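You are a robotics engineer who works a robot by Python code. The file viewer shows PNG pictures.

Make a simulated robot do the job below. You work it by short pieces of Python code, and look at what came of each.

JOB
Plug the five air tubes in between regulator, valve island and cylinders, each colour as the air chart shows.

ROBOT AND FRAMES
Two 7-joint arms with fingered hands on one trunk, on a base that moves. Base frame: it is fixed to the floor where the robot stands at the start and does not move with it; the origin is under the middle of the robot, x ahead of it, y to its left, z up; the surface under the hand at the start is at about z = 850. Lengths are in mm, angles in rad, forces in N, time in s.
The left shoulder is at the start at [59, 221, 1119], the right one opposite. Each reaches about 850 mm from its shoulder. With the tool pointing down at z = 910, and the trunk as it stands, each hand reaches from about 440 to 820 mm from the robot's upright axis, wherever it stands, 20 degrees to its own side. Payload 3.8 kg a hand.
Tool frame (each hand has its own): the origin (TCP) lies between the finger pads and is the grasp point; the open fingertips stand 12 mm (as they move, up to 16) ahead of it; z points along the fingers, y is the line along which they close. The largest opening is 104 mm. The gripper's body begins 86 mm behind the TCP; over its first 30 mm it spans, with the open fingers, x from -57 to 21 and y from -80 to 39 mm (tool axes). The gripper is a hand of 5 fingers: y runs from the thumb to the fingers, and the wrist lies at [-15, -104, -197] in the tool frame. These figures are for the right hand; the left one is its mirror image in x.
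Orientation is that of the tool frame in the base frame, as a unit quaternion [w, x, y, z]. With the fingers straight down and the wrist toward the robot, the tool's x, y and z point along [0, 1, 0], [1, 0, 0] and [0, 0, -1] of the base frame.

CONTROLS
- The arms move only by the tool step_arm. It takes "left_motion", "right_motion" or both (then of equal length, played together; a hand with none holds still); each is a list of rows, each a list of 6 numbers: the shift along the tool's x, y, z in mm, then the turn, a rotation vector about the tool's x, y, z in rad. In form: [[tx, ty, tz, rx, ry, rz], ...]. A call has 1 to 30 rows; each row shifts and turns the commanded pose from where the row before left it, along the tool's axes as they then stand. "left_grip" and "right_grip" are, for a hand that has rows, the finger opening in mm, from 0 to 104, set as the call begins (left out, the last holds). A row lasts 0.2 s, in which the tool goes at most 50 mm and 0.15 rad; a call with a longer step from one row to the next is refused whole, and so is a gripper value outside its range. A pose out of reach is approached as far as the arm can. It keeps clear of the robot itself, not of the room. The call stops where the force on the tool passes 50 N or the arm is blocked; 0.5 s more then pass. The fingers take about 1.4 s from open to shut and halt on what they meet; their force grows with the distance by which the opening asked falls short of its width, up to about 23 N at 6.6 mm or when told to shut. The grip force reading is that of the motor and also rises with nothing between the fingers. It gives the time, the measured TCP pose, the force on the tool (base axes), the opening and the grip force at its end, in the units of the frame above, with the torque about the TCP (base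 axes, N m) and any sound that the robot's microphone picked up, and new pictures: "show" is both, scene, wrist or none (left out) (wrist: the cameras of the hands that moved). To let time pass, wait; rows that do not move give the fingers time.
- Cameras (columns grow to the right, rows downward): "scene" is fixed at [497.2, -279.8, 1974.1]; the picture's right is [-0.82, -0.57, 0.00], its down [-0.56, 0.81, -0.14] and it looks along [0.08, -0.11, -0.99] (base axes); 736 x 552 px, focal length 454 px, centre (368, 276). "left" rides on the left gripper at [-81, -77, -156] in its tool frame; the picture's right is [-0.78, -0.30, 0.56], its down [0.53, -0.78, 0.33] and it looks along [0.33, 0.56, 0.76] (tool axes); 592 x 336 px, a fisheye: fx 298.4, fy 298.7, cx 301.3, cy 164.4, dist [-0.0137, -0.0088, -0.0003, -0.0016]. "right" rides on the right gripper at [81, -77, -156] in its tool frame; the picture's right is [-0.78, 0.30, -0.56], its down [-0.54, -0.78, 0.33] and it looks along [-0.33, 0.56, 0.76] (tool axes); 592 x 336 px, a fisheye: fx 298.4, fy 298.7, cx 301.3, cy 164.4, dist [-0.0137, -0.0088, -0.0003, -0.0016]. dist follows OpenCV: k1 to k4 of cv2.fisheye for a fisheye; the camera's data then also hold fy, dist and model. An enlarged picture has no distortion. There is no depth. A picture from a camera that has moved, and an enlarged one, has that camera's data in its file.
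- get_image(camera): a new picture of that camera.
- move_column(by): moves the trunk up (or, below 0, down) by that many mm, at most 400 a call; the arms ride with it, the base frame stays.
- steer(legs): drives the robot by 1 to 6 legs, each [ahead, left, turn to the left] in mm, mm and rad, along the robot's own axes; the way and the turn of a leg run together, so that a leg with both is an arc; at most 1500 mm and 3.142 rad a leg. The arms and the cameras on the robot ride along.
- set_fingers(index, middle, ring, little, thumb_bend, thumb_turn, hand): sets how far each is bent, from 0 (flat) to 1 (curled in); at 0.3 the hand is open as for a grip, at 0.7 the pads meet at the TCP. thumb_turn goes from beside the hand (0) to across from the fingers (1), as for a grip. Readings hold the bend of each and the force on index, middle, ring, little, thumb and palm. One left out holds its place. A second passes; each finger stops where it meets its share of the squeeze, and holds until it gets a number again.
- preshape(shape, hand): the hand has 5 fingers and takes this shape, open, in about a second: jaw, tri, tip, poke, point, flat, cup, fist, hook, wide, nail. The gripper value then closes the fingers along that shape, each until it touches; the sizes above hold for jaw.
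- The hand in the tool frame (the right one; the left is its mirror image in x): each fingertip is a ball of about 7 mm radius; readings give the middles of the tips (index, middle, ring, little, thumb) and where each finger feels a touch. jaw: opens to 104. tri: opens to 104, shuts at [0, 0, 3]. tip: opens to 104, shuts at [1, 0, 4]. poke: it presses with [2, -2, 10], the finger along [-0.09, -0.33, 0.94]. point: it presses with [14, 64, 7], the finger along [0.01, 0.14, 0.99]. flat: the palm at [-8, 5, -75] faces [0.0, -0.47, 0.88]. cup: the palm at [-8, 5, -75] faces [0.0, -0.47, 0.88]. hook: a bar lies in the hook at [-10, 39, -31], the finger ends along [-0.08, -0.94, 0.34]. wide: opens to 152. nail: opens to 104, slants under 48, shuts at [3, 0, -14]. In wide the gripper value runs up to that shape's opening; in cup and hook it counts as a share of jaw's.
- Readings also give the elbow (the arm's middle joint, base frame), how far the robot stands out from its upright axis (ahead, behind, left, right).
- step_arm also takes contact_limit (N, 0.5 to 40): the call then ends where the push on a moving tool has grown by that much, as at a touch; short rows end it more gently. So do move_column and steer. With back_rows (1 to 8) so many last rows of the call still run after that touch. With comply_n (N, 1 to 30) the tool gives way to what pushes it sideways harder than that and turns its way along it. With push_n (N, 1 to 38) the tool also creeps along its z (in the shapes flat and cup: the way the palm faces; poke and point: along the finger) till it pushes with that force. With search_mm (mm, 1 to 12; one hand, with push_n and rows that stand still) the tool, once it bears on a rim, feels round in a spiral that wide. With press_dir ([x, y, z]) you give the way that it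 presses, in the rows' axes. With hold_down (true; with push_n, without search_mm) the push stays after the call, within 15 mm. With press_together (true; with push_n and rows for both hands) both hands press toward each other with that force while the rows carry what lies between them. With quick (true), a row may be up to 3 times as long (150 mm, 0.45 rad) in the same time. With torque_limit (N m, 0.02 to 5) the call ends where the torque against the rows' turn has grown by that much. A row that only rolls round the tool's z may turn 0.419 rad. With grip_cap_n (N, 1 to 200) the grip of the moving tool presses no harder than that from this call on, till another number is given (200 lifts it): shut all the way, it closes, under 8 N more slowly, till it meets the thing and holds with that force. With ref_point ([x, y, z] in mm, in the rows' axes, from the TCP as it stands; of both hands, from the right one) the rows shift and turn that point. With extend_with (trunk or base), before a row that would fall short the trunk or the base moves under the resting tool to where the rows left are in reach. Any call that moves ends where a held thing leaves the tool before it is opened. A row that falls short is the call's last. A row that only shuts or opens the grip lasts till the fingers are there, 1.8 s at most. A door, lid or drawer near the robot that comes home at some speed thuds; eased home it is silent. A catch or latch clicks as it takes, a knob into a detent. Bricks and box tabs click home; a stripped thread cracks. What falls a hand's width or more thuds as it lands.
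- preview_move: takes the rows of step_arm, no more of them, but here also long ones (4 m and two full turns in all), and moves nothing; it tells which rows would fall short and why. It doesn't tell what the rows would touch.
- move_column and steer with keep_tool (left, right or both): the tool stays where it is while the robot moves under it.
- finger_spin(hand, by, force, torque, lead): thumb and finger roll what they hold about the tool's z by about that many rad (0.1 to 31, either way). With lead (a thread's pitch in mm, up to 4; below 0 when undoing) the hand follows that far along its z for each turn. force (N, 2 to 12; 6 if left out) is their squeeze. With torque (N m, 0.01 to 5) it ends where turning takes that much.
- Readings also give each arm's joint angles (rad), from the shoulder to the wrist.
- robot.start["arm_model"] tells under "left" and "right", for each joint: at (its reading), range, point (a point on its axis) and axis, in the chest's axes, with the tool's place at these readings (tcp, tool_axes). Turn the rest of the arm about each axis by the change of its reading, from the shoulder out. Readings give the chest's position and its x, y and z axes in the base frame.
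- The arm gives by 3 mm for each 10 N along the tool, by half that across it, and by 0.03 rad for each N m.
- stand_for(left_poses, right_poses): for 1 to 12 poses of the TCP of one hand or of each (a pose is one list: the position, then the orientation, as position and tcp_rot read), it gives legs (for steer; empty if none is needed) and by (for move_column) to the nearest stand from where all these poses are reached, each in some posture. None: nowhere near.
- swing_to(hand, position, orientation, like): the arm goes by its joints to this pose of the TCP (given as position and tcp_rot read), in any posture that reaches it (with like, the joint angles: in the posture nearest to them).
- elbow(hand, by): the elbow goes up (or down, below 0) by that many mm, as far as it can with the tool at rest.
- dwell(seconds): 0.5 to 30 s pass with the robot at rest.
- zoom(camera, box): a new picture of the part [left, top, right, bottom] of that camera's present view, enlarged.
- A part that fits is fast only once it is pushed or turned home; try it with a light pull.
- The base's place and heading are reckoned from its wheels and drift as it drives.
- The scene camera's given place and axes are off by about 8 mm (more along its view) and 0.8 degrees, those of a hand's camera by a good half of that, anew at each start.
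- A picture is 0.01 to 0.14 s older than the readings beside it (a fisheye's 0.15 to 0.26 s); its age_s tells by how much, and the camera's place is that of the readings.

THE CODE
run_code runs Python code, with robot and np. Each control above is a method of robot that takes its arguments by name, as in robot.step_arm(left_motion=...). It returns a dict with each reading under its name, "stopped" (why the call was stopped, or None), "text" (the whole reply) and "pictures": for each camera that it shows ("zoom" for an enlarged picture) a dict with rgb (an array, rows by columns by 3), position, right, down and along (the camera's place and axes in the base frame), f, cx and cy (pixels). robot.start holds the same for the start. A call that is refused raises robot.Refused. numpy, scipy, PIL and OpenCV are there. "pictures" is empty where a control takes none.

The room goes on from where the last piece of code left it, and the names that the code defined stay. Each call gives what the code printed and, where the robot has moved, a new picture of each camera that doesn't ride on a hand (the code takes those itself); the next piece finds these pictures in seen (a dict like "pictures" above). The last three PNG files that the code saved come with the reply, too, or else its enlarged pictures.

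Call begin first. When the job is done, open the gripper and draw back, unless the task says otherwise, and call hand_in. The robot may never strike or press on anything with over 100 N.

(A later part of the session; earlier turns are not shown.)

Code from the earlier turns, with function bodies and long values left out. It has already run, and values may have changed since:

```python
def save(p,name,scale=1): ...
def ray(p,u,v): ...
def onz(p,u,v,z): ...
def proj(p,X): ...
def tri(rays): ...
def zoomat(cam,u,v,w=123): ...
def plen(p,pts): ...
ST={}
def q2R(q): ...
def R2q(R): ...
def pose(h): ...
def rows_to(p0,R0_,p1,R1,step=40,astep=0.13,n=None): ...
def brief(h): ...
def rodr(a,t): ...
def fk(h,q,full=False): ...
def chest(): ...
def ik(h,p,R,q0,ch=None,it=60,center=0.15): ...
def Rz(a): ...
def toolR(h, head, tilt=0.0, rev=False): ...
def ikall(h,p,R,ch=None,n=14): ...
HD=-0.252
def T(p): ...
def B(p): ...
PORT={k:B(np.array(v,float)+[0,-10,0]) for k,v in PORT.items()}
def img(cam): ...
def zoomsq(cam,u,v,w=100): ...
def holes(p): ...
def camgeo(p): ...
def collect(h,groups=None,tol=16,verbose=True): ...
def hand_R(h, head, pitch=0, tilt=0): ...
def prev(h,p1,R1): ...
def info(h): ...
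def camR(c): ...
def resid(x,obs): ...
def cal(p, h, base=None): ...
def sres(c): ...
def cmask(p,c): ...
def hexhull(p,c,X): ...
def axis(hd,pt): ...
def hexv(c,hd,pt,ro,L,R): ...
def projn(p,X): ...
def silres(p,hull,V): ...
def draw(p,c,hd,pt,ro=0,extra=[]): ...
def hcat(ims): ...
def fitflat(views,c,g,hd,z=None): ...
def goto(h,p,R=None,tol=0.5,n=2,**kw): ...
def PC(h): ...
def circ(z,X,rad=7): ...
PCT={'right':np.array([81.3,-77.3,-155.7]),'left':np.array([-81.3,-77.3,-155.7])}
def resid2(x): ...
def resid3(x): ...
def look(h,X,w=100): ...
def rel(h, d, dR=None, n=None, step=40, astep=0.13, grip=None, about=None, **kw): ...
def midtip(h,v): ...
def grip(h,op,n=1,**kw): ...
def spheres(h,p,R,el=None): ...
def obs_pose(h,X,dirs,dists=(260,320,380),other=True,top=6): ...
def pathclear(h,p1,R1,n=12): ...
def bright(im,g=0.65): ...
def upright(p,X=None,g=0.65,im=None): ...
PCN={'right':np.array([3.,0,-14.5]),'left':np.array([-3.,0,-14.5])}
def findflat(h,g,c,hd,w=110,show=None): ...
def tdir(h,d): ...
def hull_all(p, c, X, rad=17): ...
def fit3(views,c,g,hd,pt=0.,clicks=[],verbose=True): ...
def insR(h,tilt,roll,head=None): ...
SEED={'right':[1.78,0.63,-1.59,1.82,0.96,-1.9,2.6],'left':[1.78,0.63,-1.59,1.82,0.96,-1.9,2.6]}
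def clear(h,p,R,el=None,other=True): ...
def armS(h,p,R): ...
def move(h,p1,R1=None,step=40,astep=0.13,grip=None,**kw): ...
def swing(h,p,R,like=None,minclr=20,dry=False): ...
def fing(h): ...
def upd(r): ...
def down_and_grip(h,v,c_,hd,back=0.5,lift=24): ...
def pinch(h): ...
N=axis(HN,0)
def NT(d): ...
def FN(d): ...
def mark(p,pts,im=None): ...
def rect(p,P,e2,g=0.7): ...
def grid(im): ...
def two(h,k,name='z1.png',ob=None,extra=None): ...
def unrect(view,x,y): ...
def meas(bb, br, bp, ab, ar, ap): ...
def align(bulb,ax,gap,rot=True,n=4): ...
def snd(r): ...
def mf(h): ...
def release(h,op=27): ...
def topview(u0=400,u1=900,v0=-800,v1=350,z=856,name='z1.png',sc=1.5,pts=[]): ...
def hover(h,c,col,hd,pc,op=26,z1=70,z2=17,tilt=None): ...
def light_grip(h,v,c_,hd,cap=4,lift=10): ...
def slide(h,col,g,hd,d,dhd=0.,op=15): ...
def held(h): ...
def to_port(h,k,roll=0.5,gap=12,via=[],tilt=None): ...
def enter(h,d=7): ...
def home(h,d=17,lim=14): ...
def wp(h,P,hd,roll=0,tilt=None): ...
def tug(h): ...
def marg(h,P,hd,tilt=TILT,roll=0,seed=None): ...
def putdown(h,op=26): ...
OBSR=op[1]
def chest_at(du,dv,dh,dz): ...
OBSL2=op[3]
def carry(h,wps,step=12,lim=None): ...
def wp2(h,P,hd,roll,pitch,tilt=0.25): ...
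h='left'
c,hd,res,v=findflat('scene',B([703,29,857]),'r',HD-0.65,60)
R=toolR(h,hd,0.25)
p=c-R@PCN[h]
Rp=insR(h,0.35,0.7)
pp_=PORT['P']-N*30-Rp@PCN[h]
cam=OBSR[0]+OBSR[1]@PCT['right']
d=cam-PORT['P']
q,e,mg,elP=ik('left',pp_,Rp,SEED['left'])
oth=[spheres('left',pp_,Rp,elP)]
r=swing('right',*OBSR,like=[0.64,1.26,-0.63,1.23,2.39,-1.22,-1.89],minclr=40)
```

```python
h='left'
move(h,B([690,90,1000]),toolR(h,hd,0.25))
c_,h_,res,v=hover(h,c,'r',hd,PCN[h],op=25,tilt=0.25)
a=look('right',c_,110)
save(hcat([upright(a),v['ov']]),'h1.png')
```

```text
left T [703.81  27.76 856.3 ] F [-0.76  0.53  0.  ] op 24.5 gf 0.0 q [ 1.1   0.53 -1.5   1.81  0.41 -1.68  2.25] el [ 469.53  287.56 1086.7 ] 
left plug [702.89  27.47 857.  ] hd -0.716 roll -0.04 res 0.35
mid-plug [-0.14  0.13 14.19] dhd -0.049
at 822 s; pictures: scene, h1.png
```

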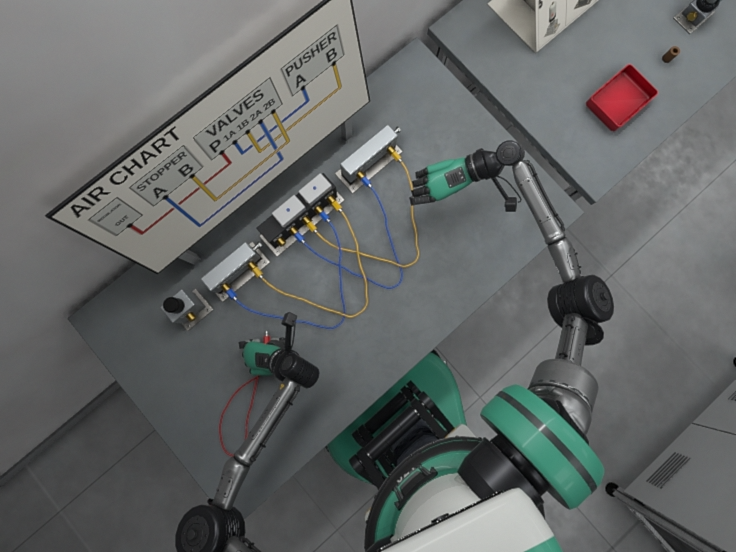

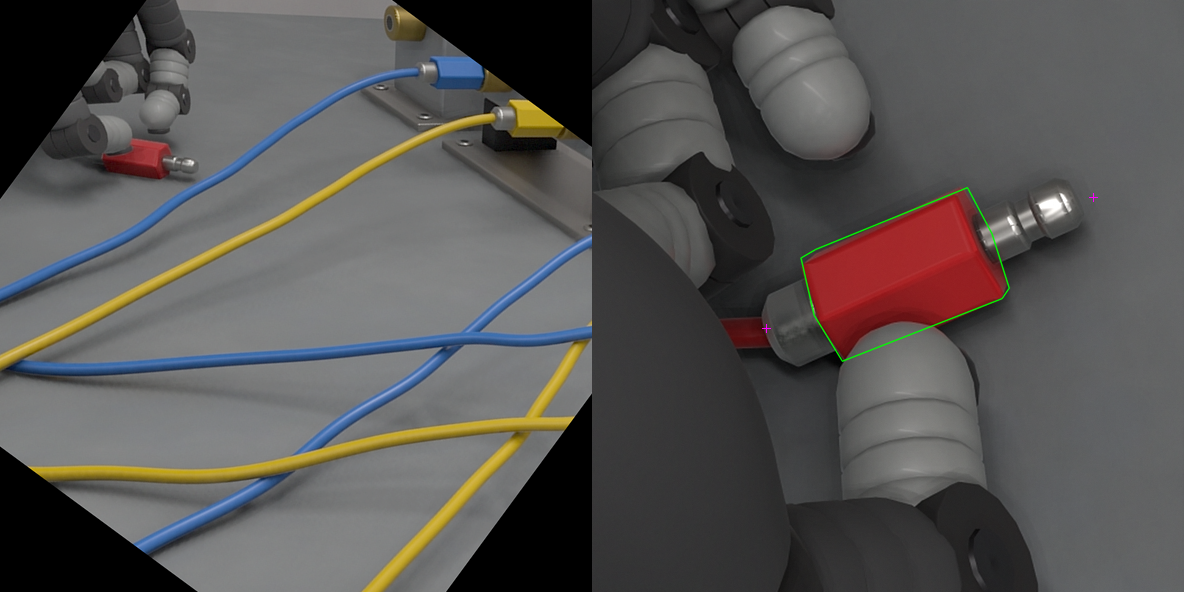

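```python
b0=down_and_grip(h,v,c_,h_,back=2)
if held(h):
    carry(h,[wp(h,[700,28,940],-0.68,0,0.25)])
b=look(h,pinch(h),110)
save(b['rgb'],'h1.png')
_=topview(420,920,-350,350,sc=1.3,name='t1.png')
```

```text
STOPPED stopped in row 10 (left hand): the force on the tool changed by as much as was asked; the commanded pose now lies on the row's line, as far along as the tool got
left op 25.7 gf 0.0 ff [0.0, 0.2, 0.0, 0.0, 1.2, 0.0] tips [-3.1, 19.7, -13.1] [-2.5, -20.7, -15.2] F [-0.14 -0.66  0.6 ]
 touch [None, None, None, None, [2.1, -23.5, -7.4]] z 843.7
left op 11.4 gf 4.4 ff [6.5, 0.1, 0.0, 0.0, 6.0, 0.1] tips [-3.9, 12.2, -14.1] [-2.5, -13.6, -16.1] F [-1.56  0.43  3.9 ]
left op 8.4 gf 10.0 ff [9.3, 0.0, 0.0, 0.1, 9.6, 0.1] tips [-3.3, 9.6, -14.1] [-3.2, -14.2, -15.6] F [ 0.08 -0.7  -0.7 ]
 touch [[-2.4, 6.7, -14.0], None, None, None, [-3.8, -8.1, -12.8]]
left T [700.89  25.05 925.  ] F [-0.85 -0.32 -0.4 ] op 8.4 gf 10.4 q [ 1.17  0.55 -1.41  1.92  0.5  -1.81  2.19] el [ 475.35  294.22 1107.1 ]
at 833 s; pictures: scene, h1.png, t1.png
```

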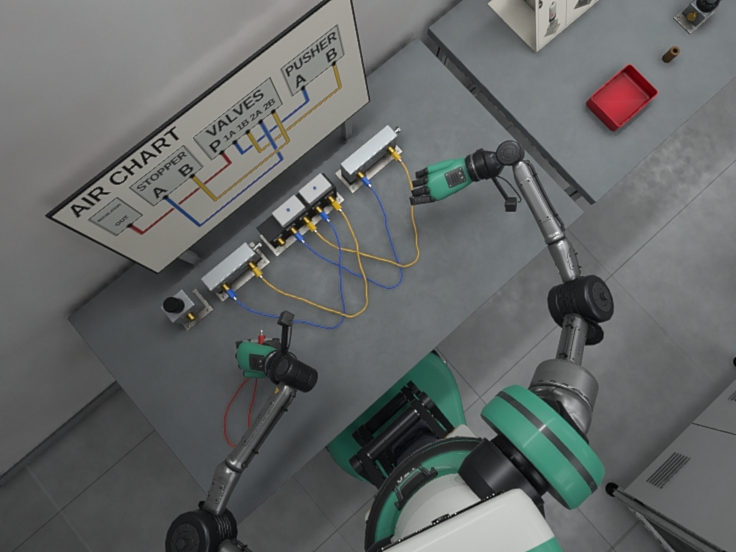

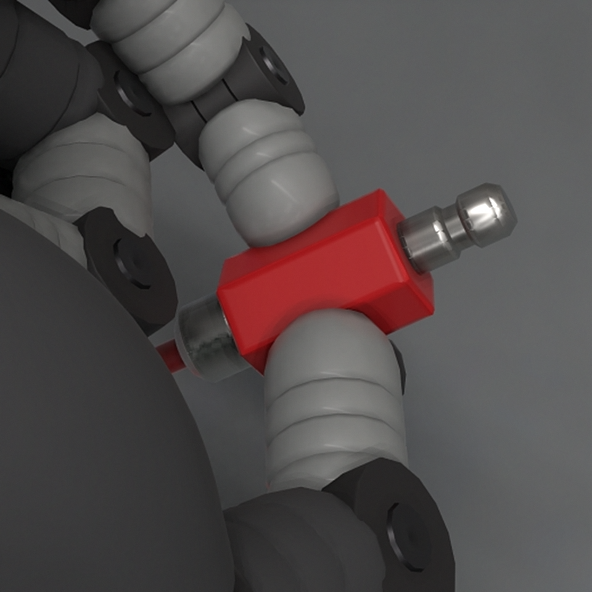

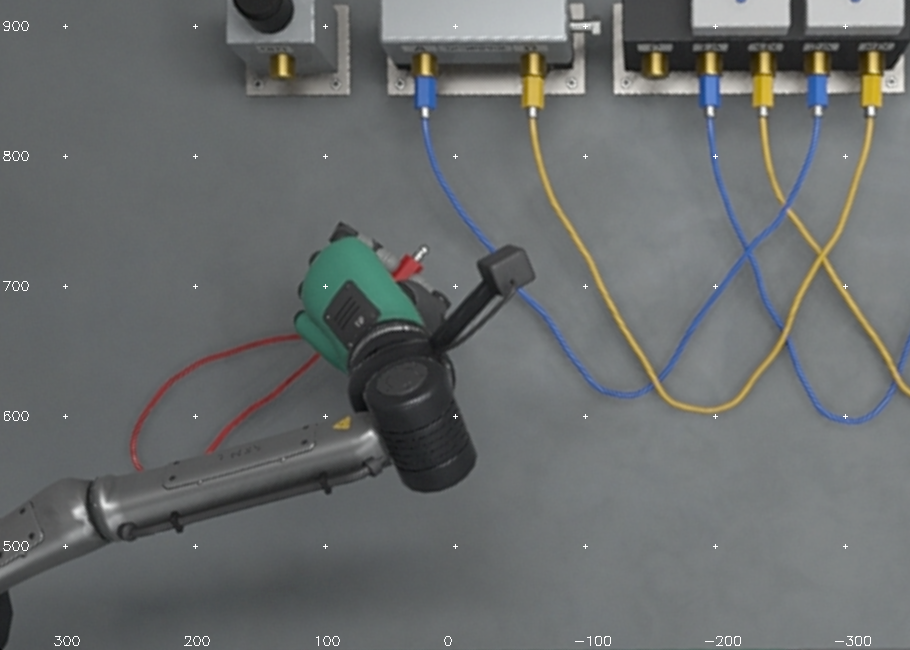

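```python
for P_,hd_,ro in (([670,-20,945],-0.4,0.1),([670,-70,945],-0.15,0.4),([700,-120,945],0,0.7)):
    print(marg(h,P_,hd_,0.3,ro))
a0=img('right')
carry(h,[wp(h,[670,-20,945],-0.4,0.1,0.28),wp(h,[670,-70,945],-0.15,0.4,0.3)])
a1=img('right')
save(np.vstack([a0['rgb'],a1['rgb']]),'h1.png')
_=topview(420,920,-350,350,sc=1.3,name='t1.png')
```

```text
0.15311380267869779
0.10391435082514144
0.13448581971576434
left T [670.72 -75.96 933.2 ] F [-0.68  0.24  0.2 ] op 8.4 gf 10.4 q [ 1.06  0.25 -1.21  1.75  0.67 -1.96  2.77] el [ 486.81  212.8  1070.8 ]
at 837 s; pictures: scene, h1.png, t1.png
```

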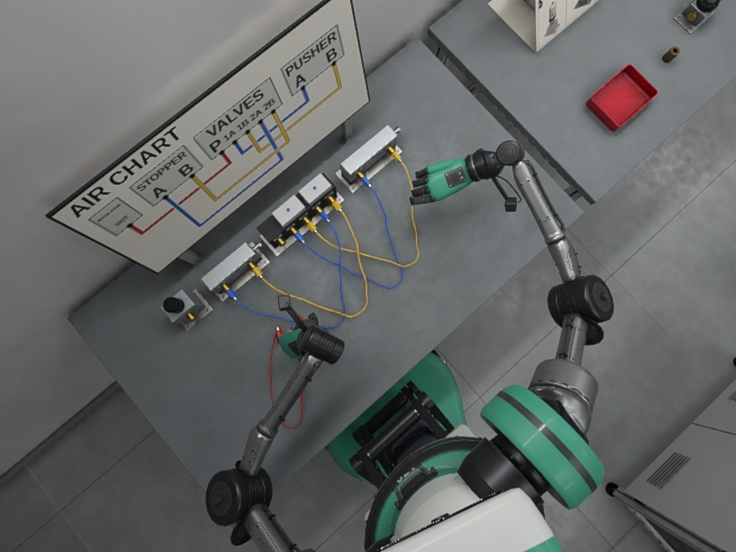

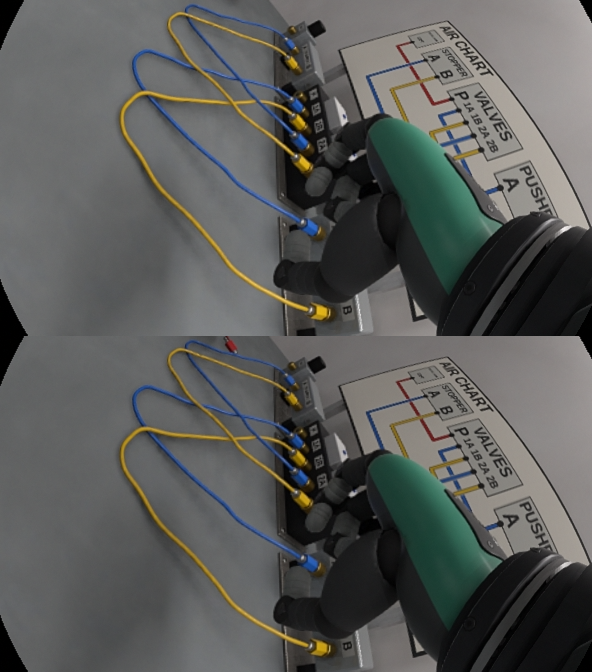

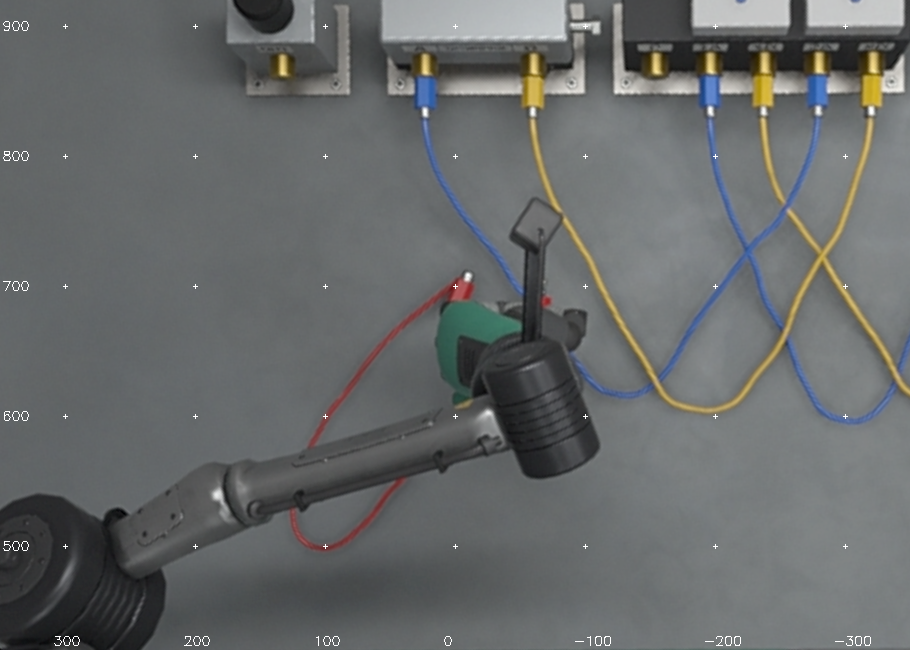

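```python
wl=[([640,-40,935],-0.45,0.15),([605,-15,925],-0.7,0.0)]
for P_,hd_,ro in wl:
    p_,R_=wp(h,P_,hd_,ro,0.28);q,e,mg,el=ik(h,p_,R_,ST['left_joint angles']);print(round(e,1),round(mg,2),clear(h,p_,R_,el))
print([round(float(marg(h,P_,hd_,0.25,0)),2) for P_,hd_ in (([560,-70,920],-1.0),([530,-110,900],-1.3),([530,-110,857],-1.3),([545,-150,857],-1.65))])
carry(h,[wp(h,P_,hd_,ro,0.28) for P_,hd_,ro in wl])
a1=img('left')
save(a1['rgb'],'h1.png')
_=topview(400,900,-350,350,sc=1.3,name='t1.png')
```

```text
0.0 0.08 45.15273627632564
0.0 0.02 35.0409063903553
[0.15, 0.27, 0.33, 0.46]
left T [605.76 -16.17 908.  ] F [-0.24 -0.27 -0.2 ] op 7.9 gf 10.3 q [ 1.14  0.48 -1.56  2.13  0.46 -1.97  2.45] el [ 475.18  278.06 1092.2 ]
at 840 s; pictures: scene, h1.png, t1.png
```

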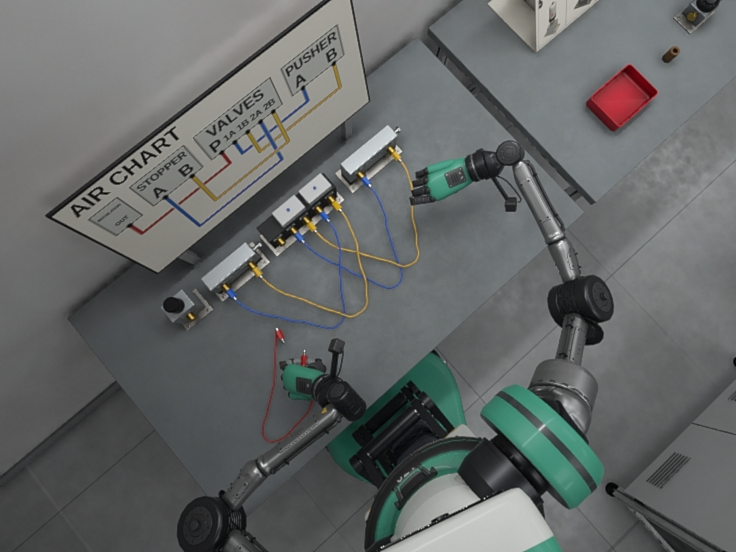

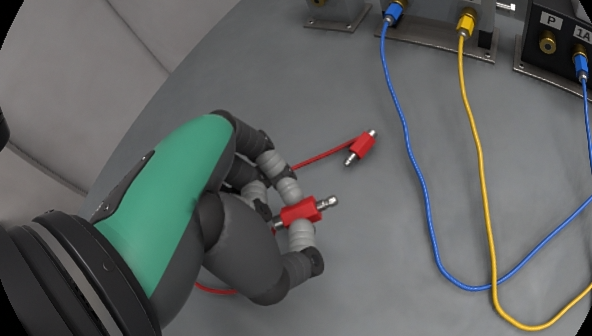

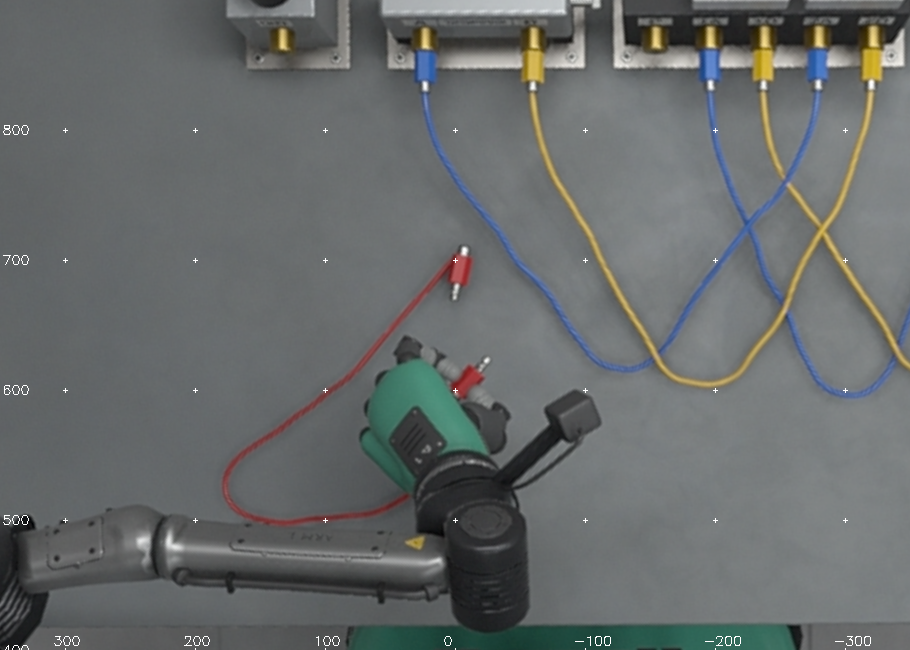

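```python
X=B([697,-3,857])
a=look('left',X,70); s=look('scene',X,50)
save(hcat([a['rgb'],s['rgb']]),'h1.png')
for hh in ('left','right'):
    print(hh,[(round(x,1),round(float(marg(hh,[693,-5,857],x,0.25,0)),2)) for x in (np.arange(-3.6,0.5,0.3) if hh=='left' else np.arange(-0.3,3.4,0.3))])
```

```text
left [(np.float64(-3.6), -7.57), (np.float64(-3.3), 0.69), (np.float64(-3.0), 0.92), (np.float64(-2.7), 0.15), (np.float64(-2.4), -0.33), (np.float64(-2.1), 0.77), (np.float64(-1.8), 0.67), (np.float64(-1.5), 0.62), (np.float64(-1.2), 0.63), (np.float64(-0.9), 0.47), (np.float64(-0.6), 0.28), (np.float64(-0.3), 0.14), (np.float64(-0.0), 0.05), (np.float64(0.3), -0.17)]
right [(np.float64(-0.3), 0.04), (np.float64(0.0), 0.06), (np.float64(0.3), 0.12), (np.float64(0.6), 0.23), (np.float64(0.9), 0.39), (np.float64(1.2), 0.59), (np.float64(1.5), 0.79), (np.float64(1.8), 0.8), (np.float64(2.1), 0.87), (np.float64(2.4), 0.9), (np.float64(2.7), 0.82), (np.float64(3.0), 0.7), (np.float64(3.3), 0.53)]
at 840 s; pictures: h1.png
```

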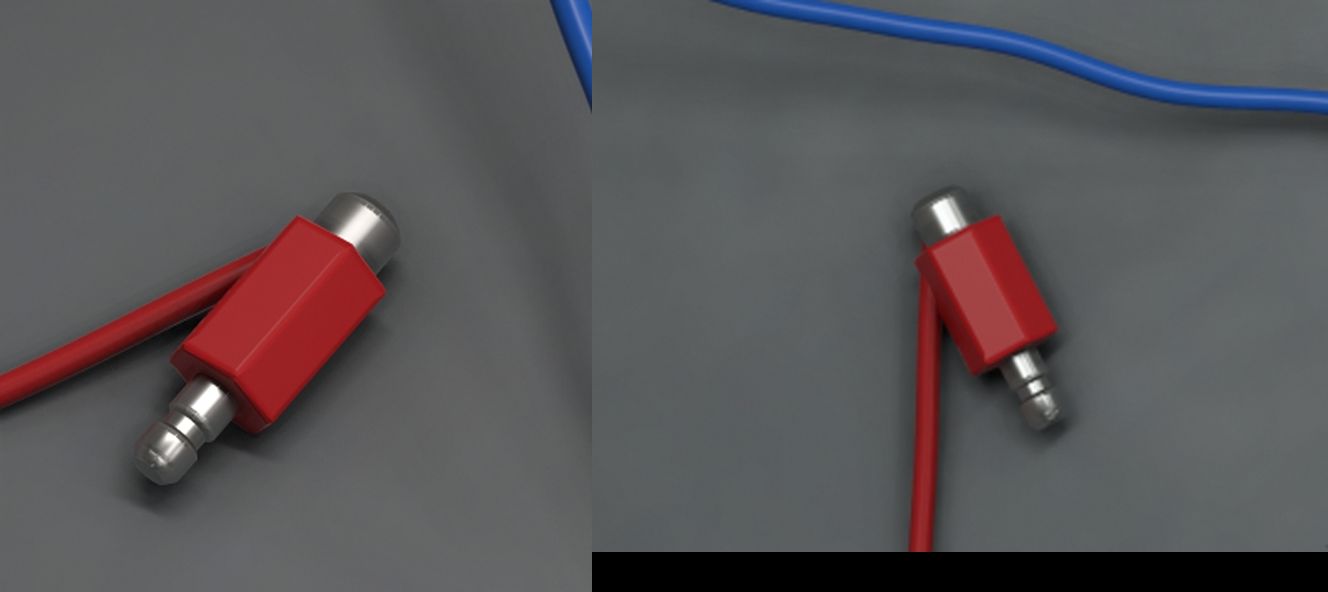

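```python
s=look('scene',B([600,200,850]),300)
for px in ((70,318),(235,525)):
    o,d=ray(seen['scene'],*px);print(T(o+d*(850-o[2])/d[2]))
wl=[([580,-40,915],-1.0,0.0),([560,-60,885],-1.25,0.0)]
for P_,hd_,ro in wl:
    p_,R_=wp(h,P_,hd_,ro,0.25);q,e,mg,el=ik(h,p_,R_,ST['left_joint angles']);print(round(e,1),round(mg,2),clear(h,p_,R_,el),prev(h,p_,R_)['text'][:60])
ok=carry(h,[wp(h,P_,hd_,ro,0.25) for P_,hd_,ro in wl])
if ok: putdown(h)
info(h)
a1=img('left')
save(a1['rgb'],'h1.png')
_=topview(400,900,-350,400,sc=1.3,name='t1.png')
```

```text
[1072.33  374.7   850.  ]
[430.76 366.33 850.  ]
0.0 0.15 25.05312011598528 every row is in reach
left fingertips at the last pose, as n
0.0 0.28 -4.94687988401472 every row is in reach
left fingertips at the last pose, as n
left T [559.78 -60.95 869.8 ] F [ 0.02 -0.1  -1.2 ] op 7.6 gf 10.3 q [ 1.16  0.54 -1.75  2.23  0.31 -1.62  2.15] el [ 469.98  292.63 1099.  ] 
STOPPED stopped in row 9 (left hand): the force on the tool changed by as much as was asked; the commanded pose now lies on the row's line, as far along as the tool got
left T [559.78 -61.77 909.3 ] F [ 0.02 -0.1   0.2 ] op 27.0 gf 0.0 q [ 1.21  0.55 -1.68  2.3   0.4  -1.7   2.12] el [ 475.47  291.77 1109.9 ]
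at 850 s; pictures: scene, h1.png, t1.png
```

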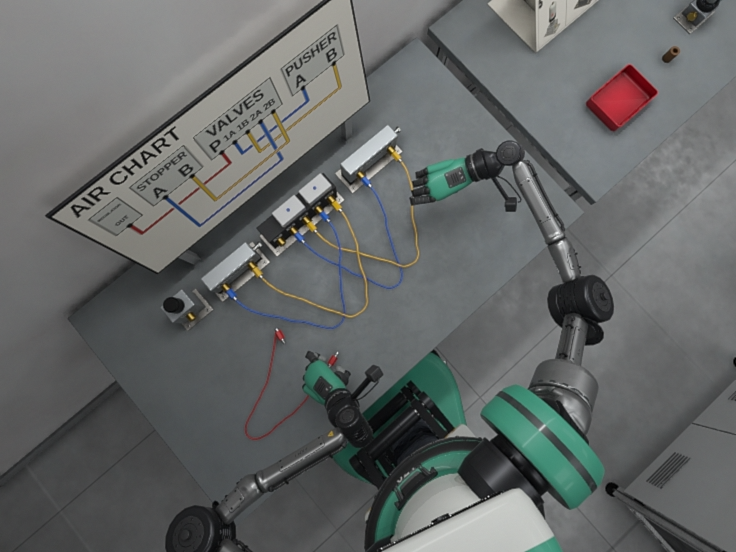

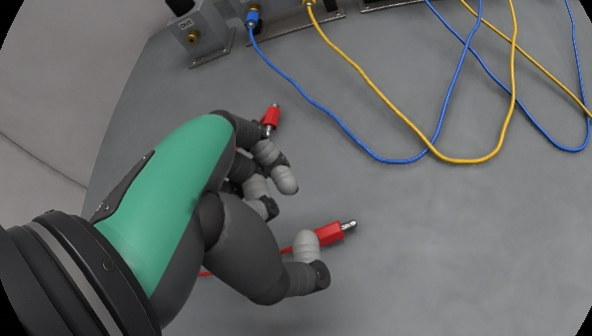

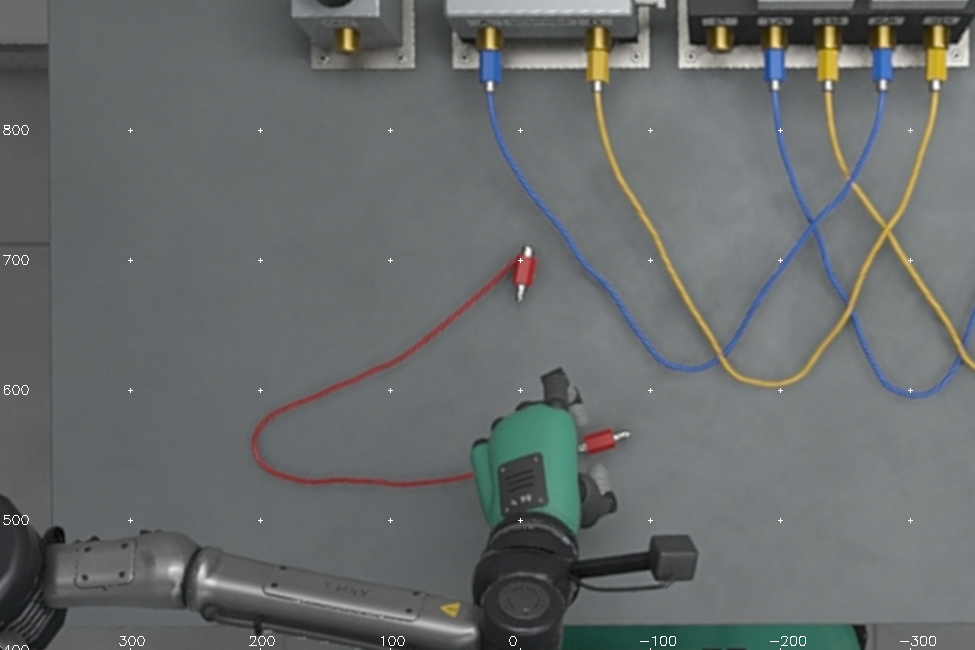

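```python
TP=np.array([-2,-2,10.])
for head in (-1.2,-0.9,-0.6,-0.3,0):
  for pit in (0,0.2,-0.2):
    R=hand_R('left',head,pit);o=[]
    for P_ in ([560,180,850],[475,250,850],[475,250,930]):
        q,e,mg,el=ik(h,B(P_)-R@TP,R,ST['left_joint angles']);o.append((round(float(e),1),round(float(mg),2),np.round(T(el)).tolist()))
    print(head,pit,o)
```

```text
-1.2 0 [(0.0, 0.42, [290.0, 451.0, 1192.0]), (0.0, 0.3, [207.0, 454.0, 1249.0]), (0.0, 0.17, [161.0, 445.0, 1256.0])]
-1.2 0.2 [(0.0, 0.31, [265.0, 455.0, 1204.0]), (0.0, 0.22, [271.0, 434.0, 1334.0]), (0.0, 0.08, [243.0, 392.0, 1408.0])]
-1.2 -0.2 [(0.0, 0.56, [319.0, 442.0, 1177.0]), (0.0, 0.41, [234.0, 457.0, 1227.0]), (0.0, 0.29, [200.0, 454.0, 1241.0])]
-0.9 0 [(0.0, 0.31, [275.0, 454.0, 1199.0]), (0.0, 0.2, [203.0, 450.0, 1274.0]), (0.0, 0.07, [143.0, 435.0, 1279.0])]
-0.9 0.2 [(0.0, 0.23, [255.0, 456.0, 1210.0]), (0.0, 0.15, [202.0, 446.0, 1296.0]), (0.0, 0.0, [206.0, 401.0, 1393.0])]
-0.9 -0.2 [(0.0, 0.44, [303.0, 448.0, 1186.0]), (0.0, 0.3, [216.0, 456.0, 1243.0]), (0.0, 0.18, [176.0, 449.0, 1255.0])]
-0.6 0 [(0.0, 0.22, [269.0, 455.0, 1201.0]), (0.0, 0.11, [201.0, 448.0, 1288.0]), (23.5, 0.0, [143.0, 426.0, 1315.0])]
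-0.6 0.2 [(0.0, 0.15, [253.0, 456.0, 1210.0]), (0.0, 0.08, [158.0, 442.0, 1268.0]), (75.3, 0.0, [138.0, 410.0, 1348.0])]
-0.6 -0.2 [(0.0, 0.33, [294.0, 450.0, 1189.0]), (0.0, 0.19, [207.0, 453.0, 1257.0]), (0.0, 0.07, [162.0, 443.0, 1270.0])]
-0.3 0 [(0.0, 0.14, [273.0, 454.0, 1196.0]), (0.0, 0.02, [189.0, 448.0, 1277.0]), (112.9, 0.0, [128.0, 419.0, 1317.0])]
-0.3 0.2 [(0.0, 0.09, [259.0, 455.0, 1201.0]), (0.0, 0.01, [181.0, 446.0, 1280.0]), (163.4, 0.0, [98.0, 400.0, 1326.0])]
-0.3 -0.2 [(0.0, 0.25, [296.0, 449.0, 1186.0]), (0.0, 0.09, [205.0, 453.0, 1260.0]), (28.0, 0.0, [157.0, 440.0, 1278.0])]
0 0 [(0.0, 0.1, [287.0, 450.0, 1181.0]), (37.8, 0.0, [200.0, 451.0, 1270.0]), (203.7, 0.0, [116.0, 415.0, 1314.0])]
0 0.2 [(0.0, 0.05, [273.0, 452.0, 1182.0]), (38.6, 0.0, [202.0, 451.0, 1273.0]), (268.7, 0.0, [90.0, 387.0, 1342.0])]
0 -0.2 [(0.0, 0.19, [308.0, 444.0, 1175.0]), (0.0, 0.01, [212.0, 455.0, 1252.0]), (96.3, 0.0, [160.0, 441.0, 1276.0])]
at 850 s; pictures: none, as the robot has not moved
```

```python
rel(h,[0,0,40],n=2)
upd(robot.preshape(shape='poke',hand='left'))
Rk=hand_R('left',-1.2,-0.1)
move(h,B([562,175,945])-Rk@TP,Rk)
move(h,B([562,175,866])-Rk@TP,Rk,step=20)
upd(robot.dwell(seconds=0.5));info(h);print(ST['left_fingertips'])
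a=look(h,B([555,190,855]),150)
save(a['rgb'],'h1.png')
```

```text
left T [562.3 173.9 874.9] F [0.89 0.54 0.3 ] op 0.1 gf 0.1 q [ 1.38  1.41 -1.76  2.06  1.84 -0.76 -0.78] el [ 307.35  449.02 1198.9 ] 
[[-1.5, 0.2, 3.3], [9.4, -4.6, -47.8], [24.9, -6.6, -54.6], [38.3, -8.8, -61.2], [-5.8, -3.1, -40.9]]
at 857 s; pictures: scene, h1.png
```

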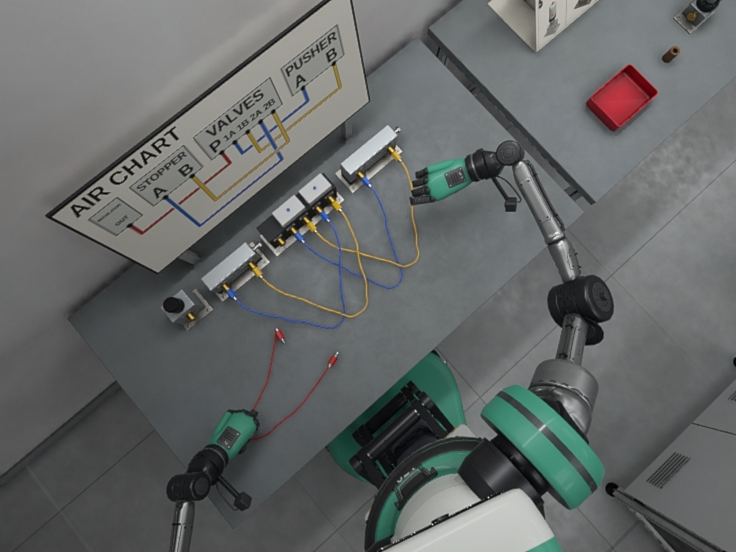

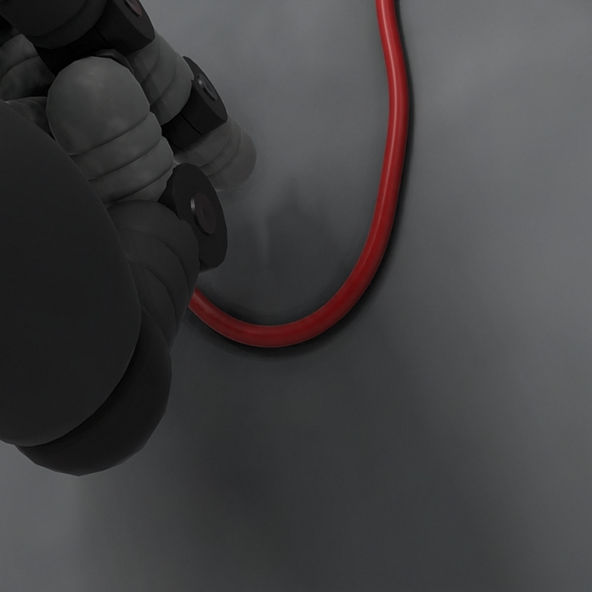

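```python
r=rel(h,[0,0,-10],n=4)
r=rel(h,[0,0,-12],n=12,contact_limit=2);upd(robot.dwell(seconds=0.5));info(h);fing(h)
rel(h,[0,0,1.0],n=1);upd(robot.dwell(seconds=0.5));info(h)
p,R=pose(h);z0=p[2]
tg=B([540,205,850])-Rk@TP;tg[2]=z0
move(h,tg,Rk,step=5,contact_limit=5)
tg=B([510,228,850])-Rk@TP;tg[2]=z0
move(h,tg,Rk,step=5,contact_limit=5);upd(robot.dwell(seconds=0.5));info(h);fing(h)
a=look(h,B([510,228,855]),150)
save(a['rgb'],'h1.png')
_=topview(400,900,-350,400,sc=1.3,name='t1.png')
```

```text
STOPPED stopped in row 8 (left hand): the force on the tool changed by as much as was asked; the commanded pose now lies on the row's line, as far along as the tool got
left T [564.43 174.45 860.7 ] F [ 0.05 -0.19  2.  ] op 0.1 gf 0.0 q [ 1.35  1.39 -1.77  2.03  1.84 -0.73 -0.81] el [ 314.93  447.25 1195.5 ] 
left op 0.1 gf 0.0 ff [1.8, 0.0, 0.0, 0.0, 0.1, 0.1] tips [-2.3, 0.5, 3.1] [-5.8, -3.1, -40.9] F [ 0.05 -0.19  2.  ]
left T [563.88 173.79 861.  ] F [ 0.7   0.08 -0.4 ] op 0.1 gf 0.1 q [ 1.35  1.39 -1.77  2.03  1.84 -0.73 -0.81] el [ 309.02  449.76 1198.1 ] 
left T [513.75 228.52 862.5 ] F [0.39 0.1  0.2 ] op 0.1 gf 0.1 q [ 1.3   1.62 -1.76  2.12  1.92 -0.75 -1.  ] el [ 247.48  457.35 1214.1 ] 
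left op 0.1 gf 0.1 ff [0.0, 0.0, 0.0, 0.0, 0.0, 0.0] tips [-1.8, 0.3, 3.1] [-5.8, -3.1, -40.9] F [0.39 0.1  0.2 ]
at 867 s; pictures: scene, h1.png, t1.png
```

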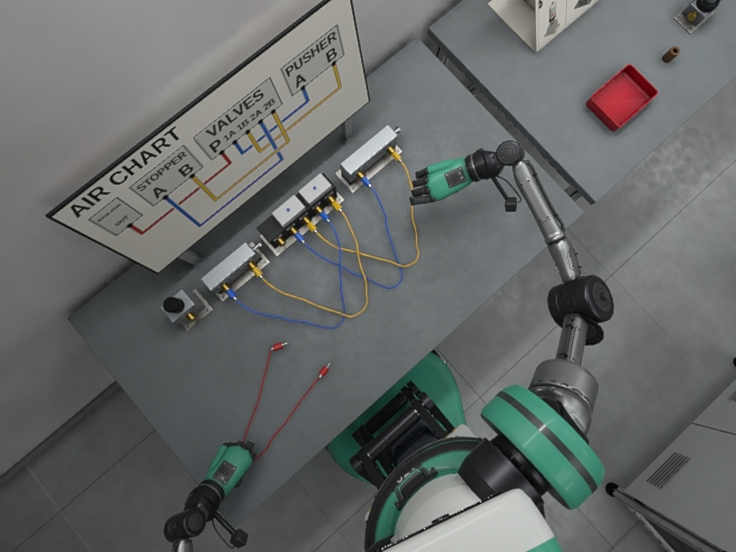

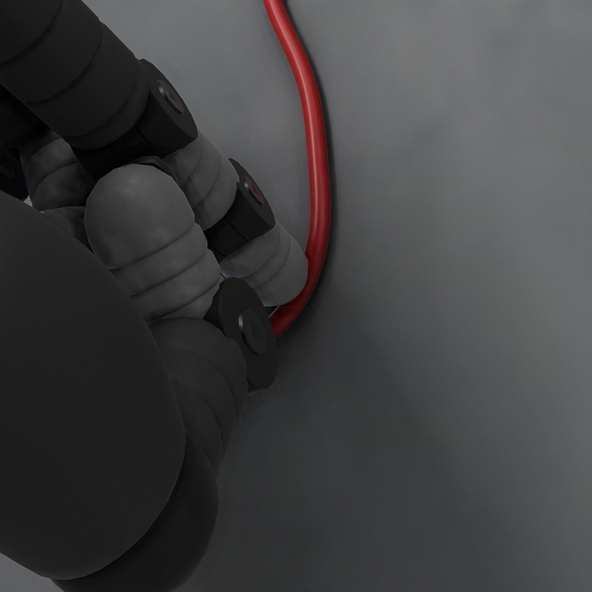

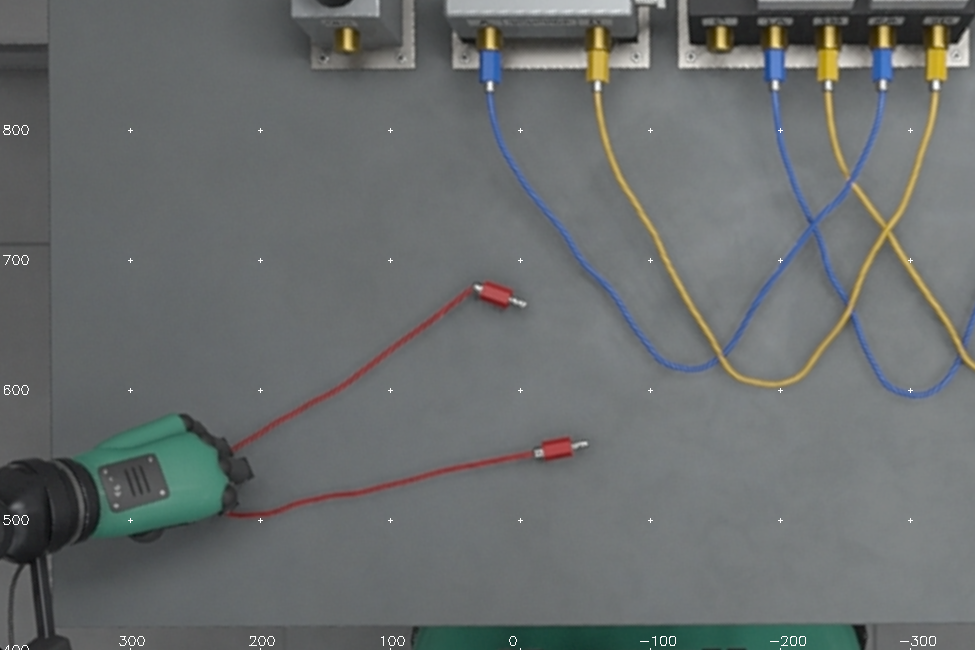

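```python
tg=B([487,248,850])-Rk@TP;tg[2]=z0-0.5
move(h,tg,Rk,step=5,contact_limit=5);upd(robot.dwell(seconds=0.5));info(h);fing(h)
rel(h,B([5,-6,3]),n=2)
rel(h,B([10,-10,50]),n=4)
move(h,B([620,200,1000]),hand_R('left',-0.6,0))
upd(robot.preshape(shape='nail',hand='left'));grip(h,26);fing(h)
_=topview(400,900,-350,400,sc=1.3,name='t1.png')
```

```text
left T [492.17 247.74 859.1 ] F [0.53 0.76 5.3 ] op 0.1 gf 0.0 q [ 1.28  1.71 -1.77  2.14  1.95 -0.76 -1.09] el [ 223.26  458.76 1223.  ] 
left op 0.1 gf 0.0 ff [0.1, 0.1, 0.0, 0.0, 0.0, 0.0] tips [-4.2, -1.6, 1.8] [-6.2, -4.2, -40.7] F [0.53 0.76 5.3 ]
left op 25.6 gf 0.0 ff [0.0, 0.1, 0.0, 0.1, 0.1, 0.1] tips [-1.9, 19.8, -14.4] [-2.6, -20.5, -15.2] F [ 0.17  0.15 -0.4 ]
at 876 s; pictures: scene, t1.png
```

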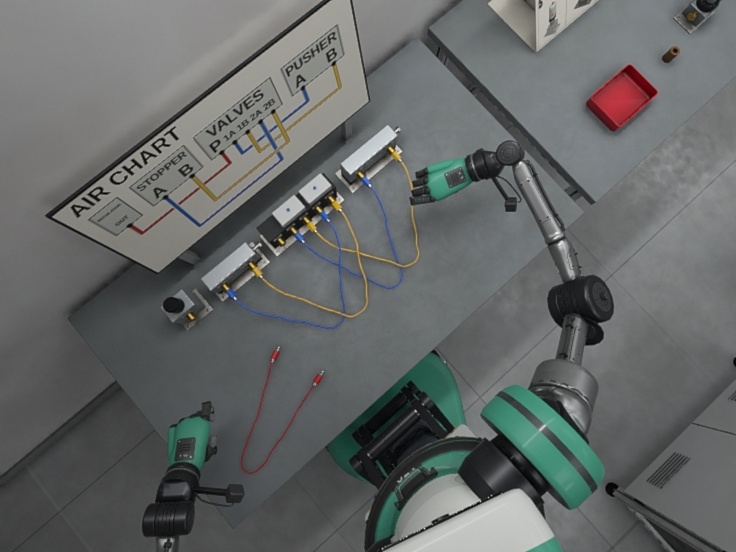

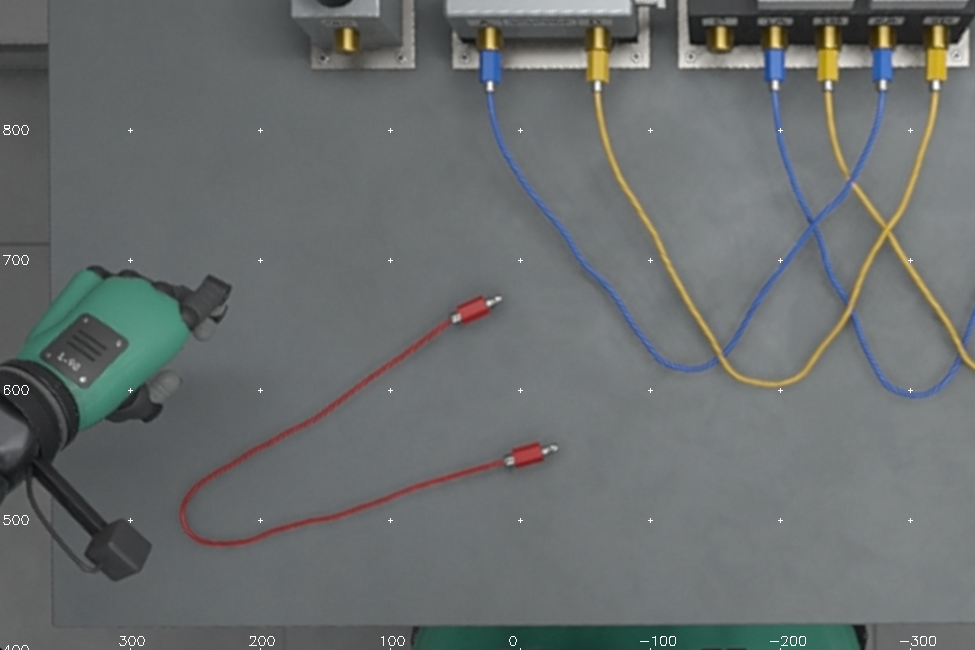

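```python
c,hd,res,v=findflat('scene',B([662,38,857]),'r',HD-1.15,60)
Ro=insR(h,0.3,0.5);po=PORT['OUT']-N*20-Ro@PCN[h]
q,e,mg,elO=ik('left',po,Ro,SEED['left']);print(q,e,mg)
Rk_=toolR(h,hd,0.25);pk=c-Rk_@PCN[h];q,e,mg,elk=ik('left',pk,Rk_,SEED['left']);print(q,e,mg)
oth=[spheres('left',po,Ro,elO),spheres('left',pk,Rk_,elk)]
outs=obs_pose('right',PORT['OUT']-N*15,[FN([-0.35,-1,0.3]),FN([-0.5,-1,0.3])],dists=(480,560,640),other=oth)
a=look('right',PORT['OUT']-N*24,100); save(upright(a),'h1.png')
```

```text
scene plug [660.78  35.91 857.  ] hd -1.154 roll -0.14 res 0.15
[ 1.2   0.54 -1.26  1.27  0.91 -1.46  2.43] 3.057461707180328e-13 0.5504024400265104
[ 0.94  0.78 -1.44  2.04  0.28 -1.35  1.86] 1.2036032767273354e-13 0.4692265347913396
T [ 736.36 -269.83  958.94] z [ 0.38  0.26 -0.89] clr 71 mg 0.83 D 560 (292, 60) [ 0.44  0.86 -0.29  1.69  1.72 -1.09 -1.33] el [ 344.54 -492.72 1051.55]
T [ 702.1  -339.08  979.67] z [ 0.38  0.26 -0.89] clr 104 mg 0.79 D 640 (292, 60) [ 0.24  0.97 -0.03  1.72  1.86 -1.2  -1.42] el [ 304.61 -517.55 1066.53]
T [ 750.02 -258.28 1013.46] z [ 0.54  0.46 -0.7 ] clr 71 mg 0.81 D 560 (202, 100) [ 0.32  0.71 -0.05  1.7   1.85 -1.06 -1.49] el [ 331.73 -464.61 1015.45]
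T [ 721.03 -268.27  938.81] z [ 0.2   0.34 -0.92] clr 63 mg 0.86 D 560 (292, 60) [ 0.43  0.84 -0.29  1.61  1.78 -1.15 -1.18] el [ 345.6  -487.08 1045.31]
T [ 746.8  -268.1   981.97] z [ 0.56  0.2  -0.8 ] clr 63 mg 0.74 D 560 (292, 60) [ 0.43  0.89 -0.27  1.78  1.66 -1.03 -1.48] el [ 339.79 -498.41 1056.13]
T [ 770.62 -200.57  938.21] z [ 0.38  0.26 -0.89] clr 31 mg 0.93 D 480 (292, 60) [ 0.61  0.72 -0.5   1.58  1.59 -1.   -1.27] el [ 386.7  -457.39 1040.9 ]
at 876 s; pictures: h1.png
```

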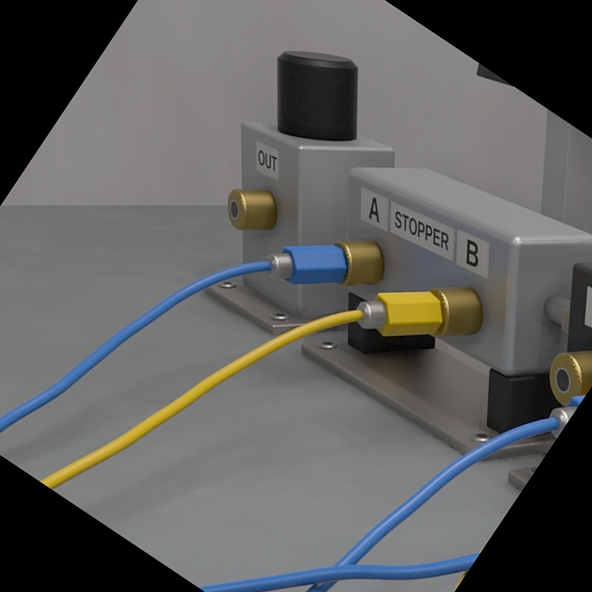

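```python
move(h,B([660,70,990]),toolR(h,hd,0.25))
c_,h_,res,v=hover(h,c,'r',hd,PCN[h],op=25,tilt=0.25)
if res<0.7 and abs(h_-hd)<0.12:
    b0=down_and_grip(h,v,c_,h_,back=2)
    b=look(h,pinch(h),110)
    save(hcat([v['ov'],b0['rgb'],b['rgb']]),'h1.png')
else: save(v['ov'],'h1.png')
```

```text
left T [660.7   35.15 859.9 ] F [-0.19 -0.46  0.  ] op 25.6 gf 0.0 q [ 1.22  0.8  -1.69  2.07  0.4  -1.32  2.01] el [ 442.64  355.91 1131.4 ] 
left plug [663.24  34.69 857.  ] hd -1.187 roll -0.02 res 0.28
mid-plug [-3.06  1.61 17.32] dhd -0.033
STOPPED stopped in row 9 (left hand): the force on the tool changed by as much as was asked; the commanded pose now lies on the row's line, as far along as the tool got
left op 25.3 gf 0.1 ff [0.1, 0.0, 0.0, 0.0, 1.5, 0.0] tips [-1.9, 19.8, -14.4] [-2.3, -20.1, -15.1] F [0.05 0.22 1.6 ]
 touch [None, None, None, None, [1.9, -22.7, -6.9]] z 842.8
left op 11.7 gf 5.0 ff [6.1, 0.1, 0.0, 0.0, 6.4, 0.1] tips [-2.4, 11.2, -13.6] [-3.4, -14.6, -14.9] F [0.29 0.49 3.5 ]
left op 7.7 gf 9.9 ff [10.1, 0.0, 0.0, 0.0, 9.8, 0.0] tips [-2.7, 10.0, -14.4] [-3.4, -14.6, -14.9] F [-0.87  0.19  1.1 ]
 touch [[-2.6, 5.6, -14.8], None, None, None, [-2.5, -9.2, -14.7]]
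at 891 s; pictures: scene, h1.png
```

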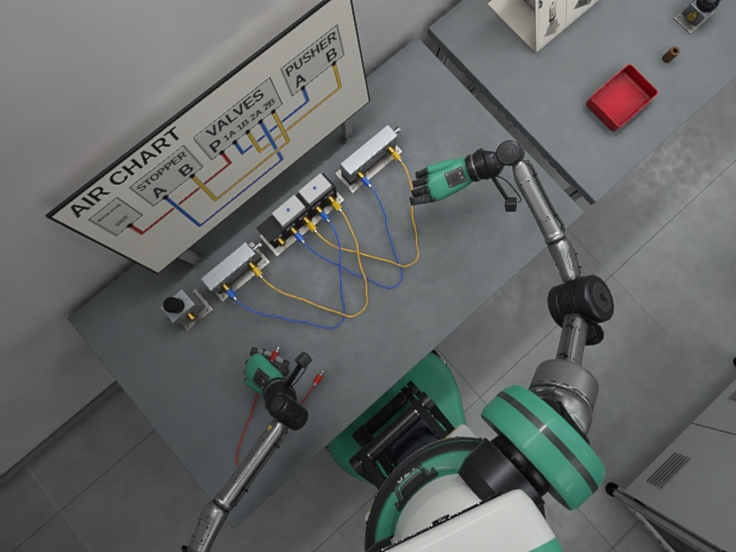

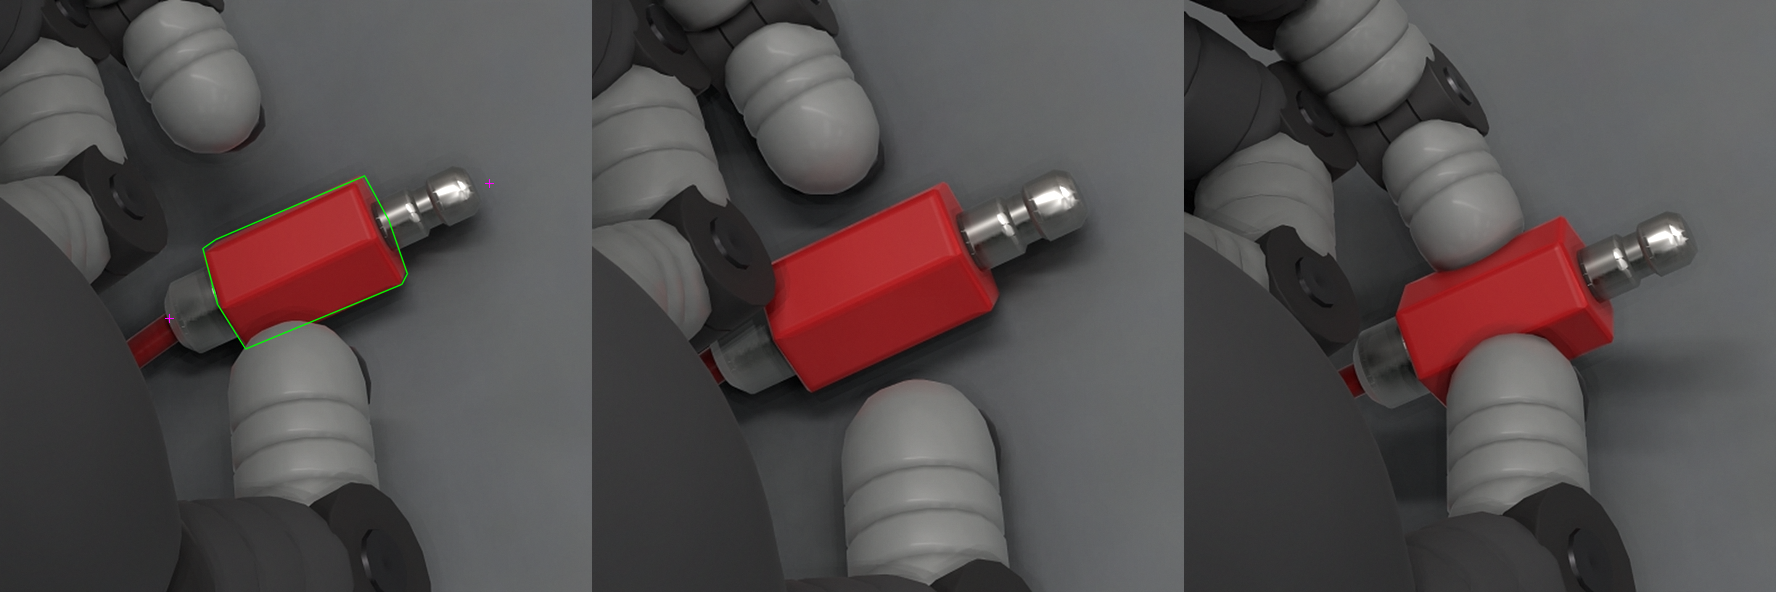

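```python
ok=to_port(h,'OUT',roll=0.55,tilt=0.3,via=[wp(h,[718,95,897],-0.65,0.15,0.27),wp(h,[760,128,905],-0.2,0.45,0.3)])
print(ok)
two(h,'OUT')
```

```text
left T [810.12 112.55 884.5 ] F [ 0.58  0.56 -0.3 ] op 7.7 gf 10.2 q [ 1.18  0.61 -1.26  1.38  0.95 -1.42  2.47] el [ 468.4   310.81 1118.  ] 
left op 7.7 gf 10.2 ff [9.8, 0.0, 0.0, 0.0, 9.8, 0.0] tips [-2.7, 10.0, -14.4] [-3.4, -14.6, -14.9] F [ 0.58  0.56 -0.3 ]
True
at 897 s; pictures: scene, z1.png
```

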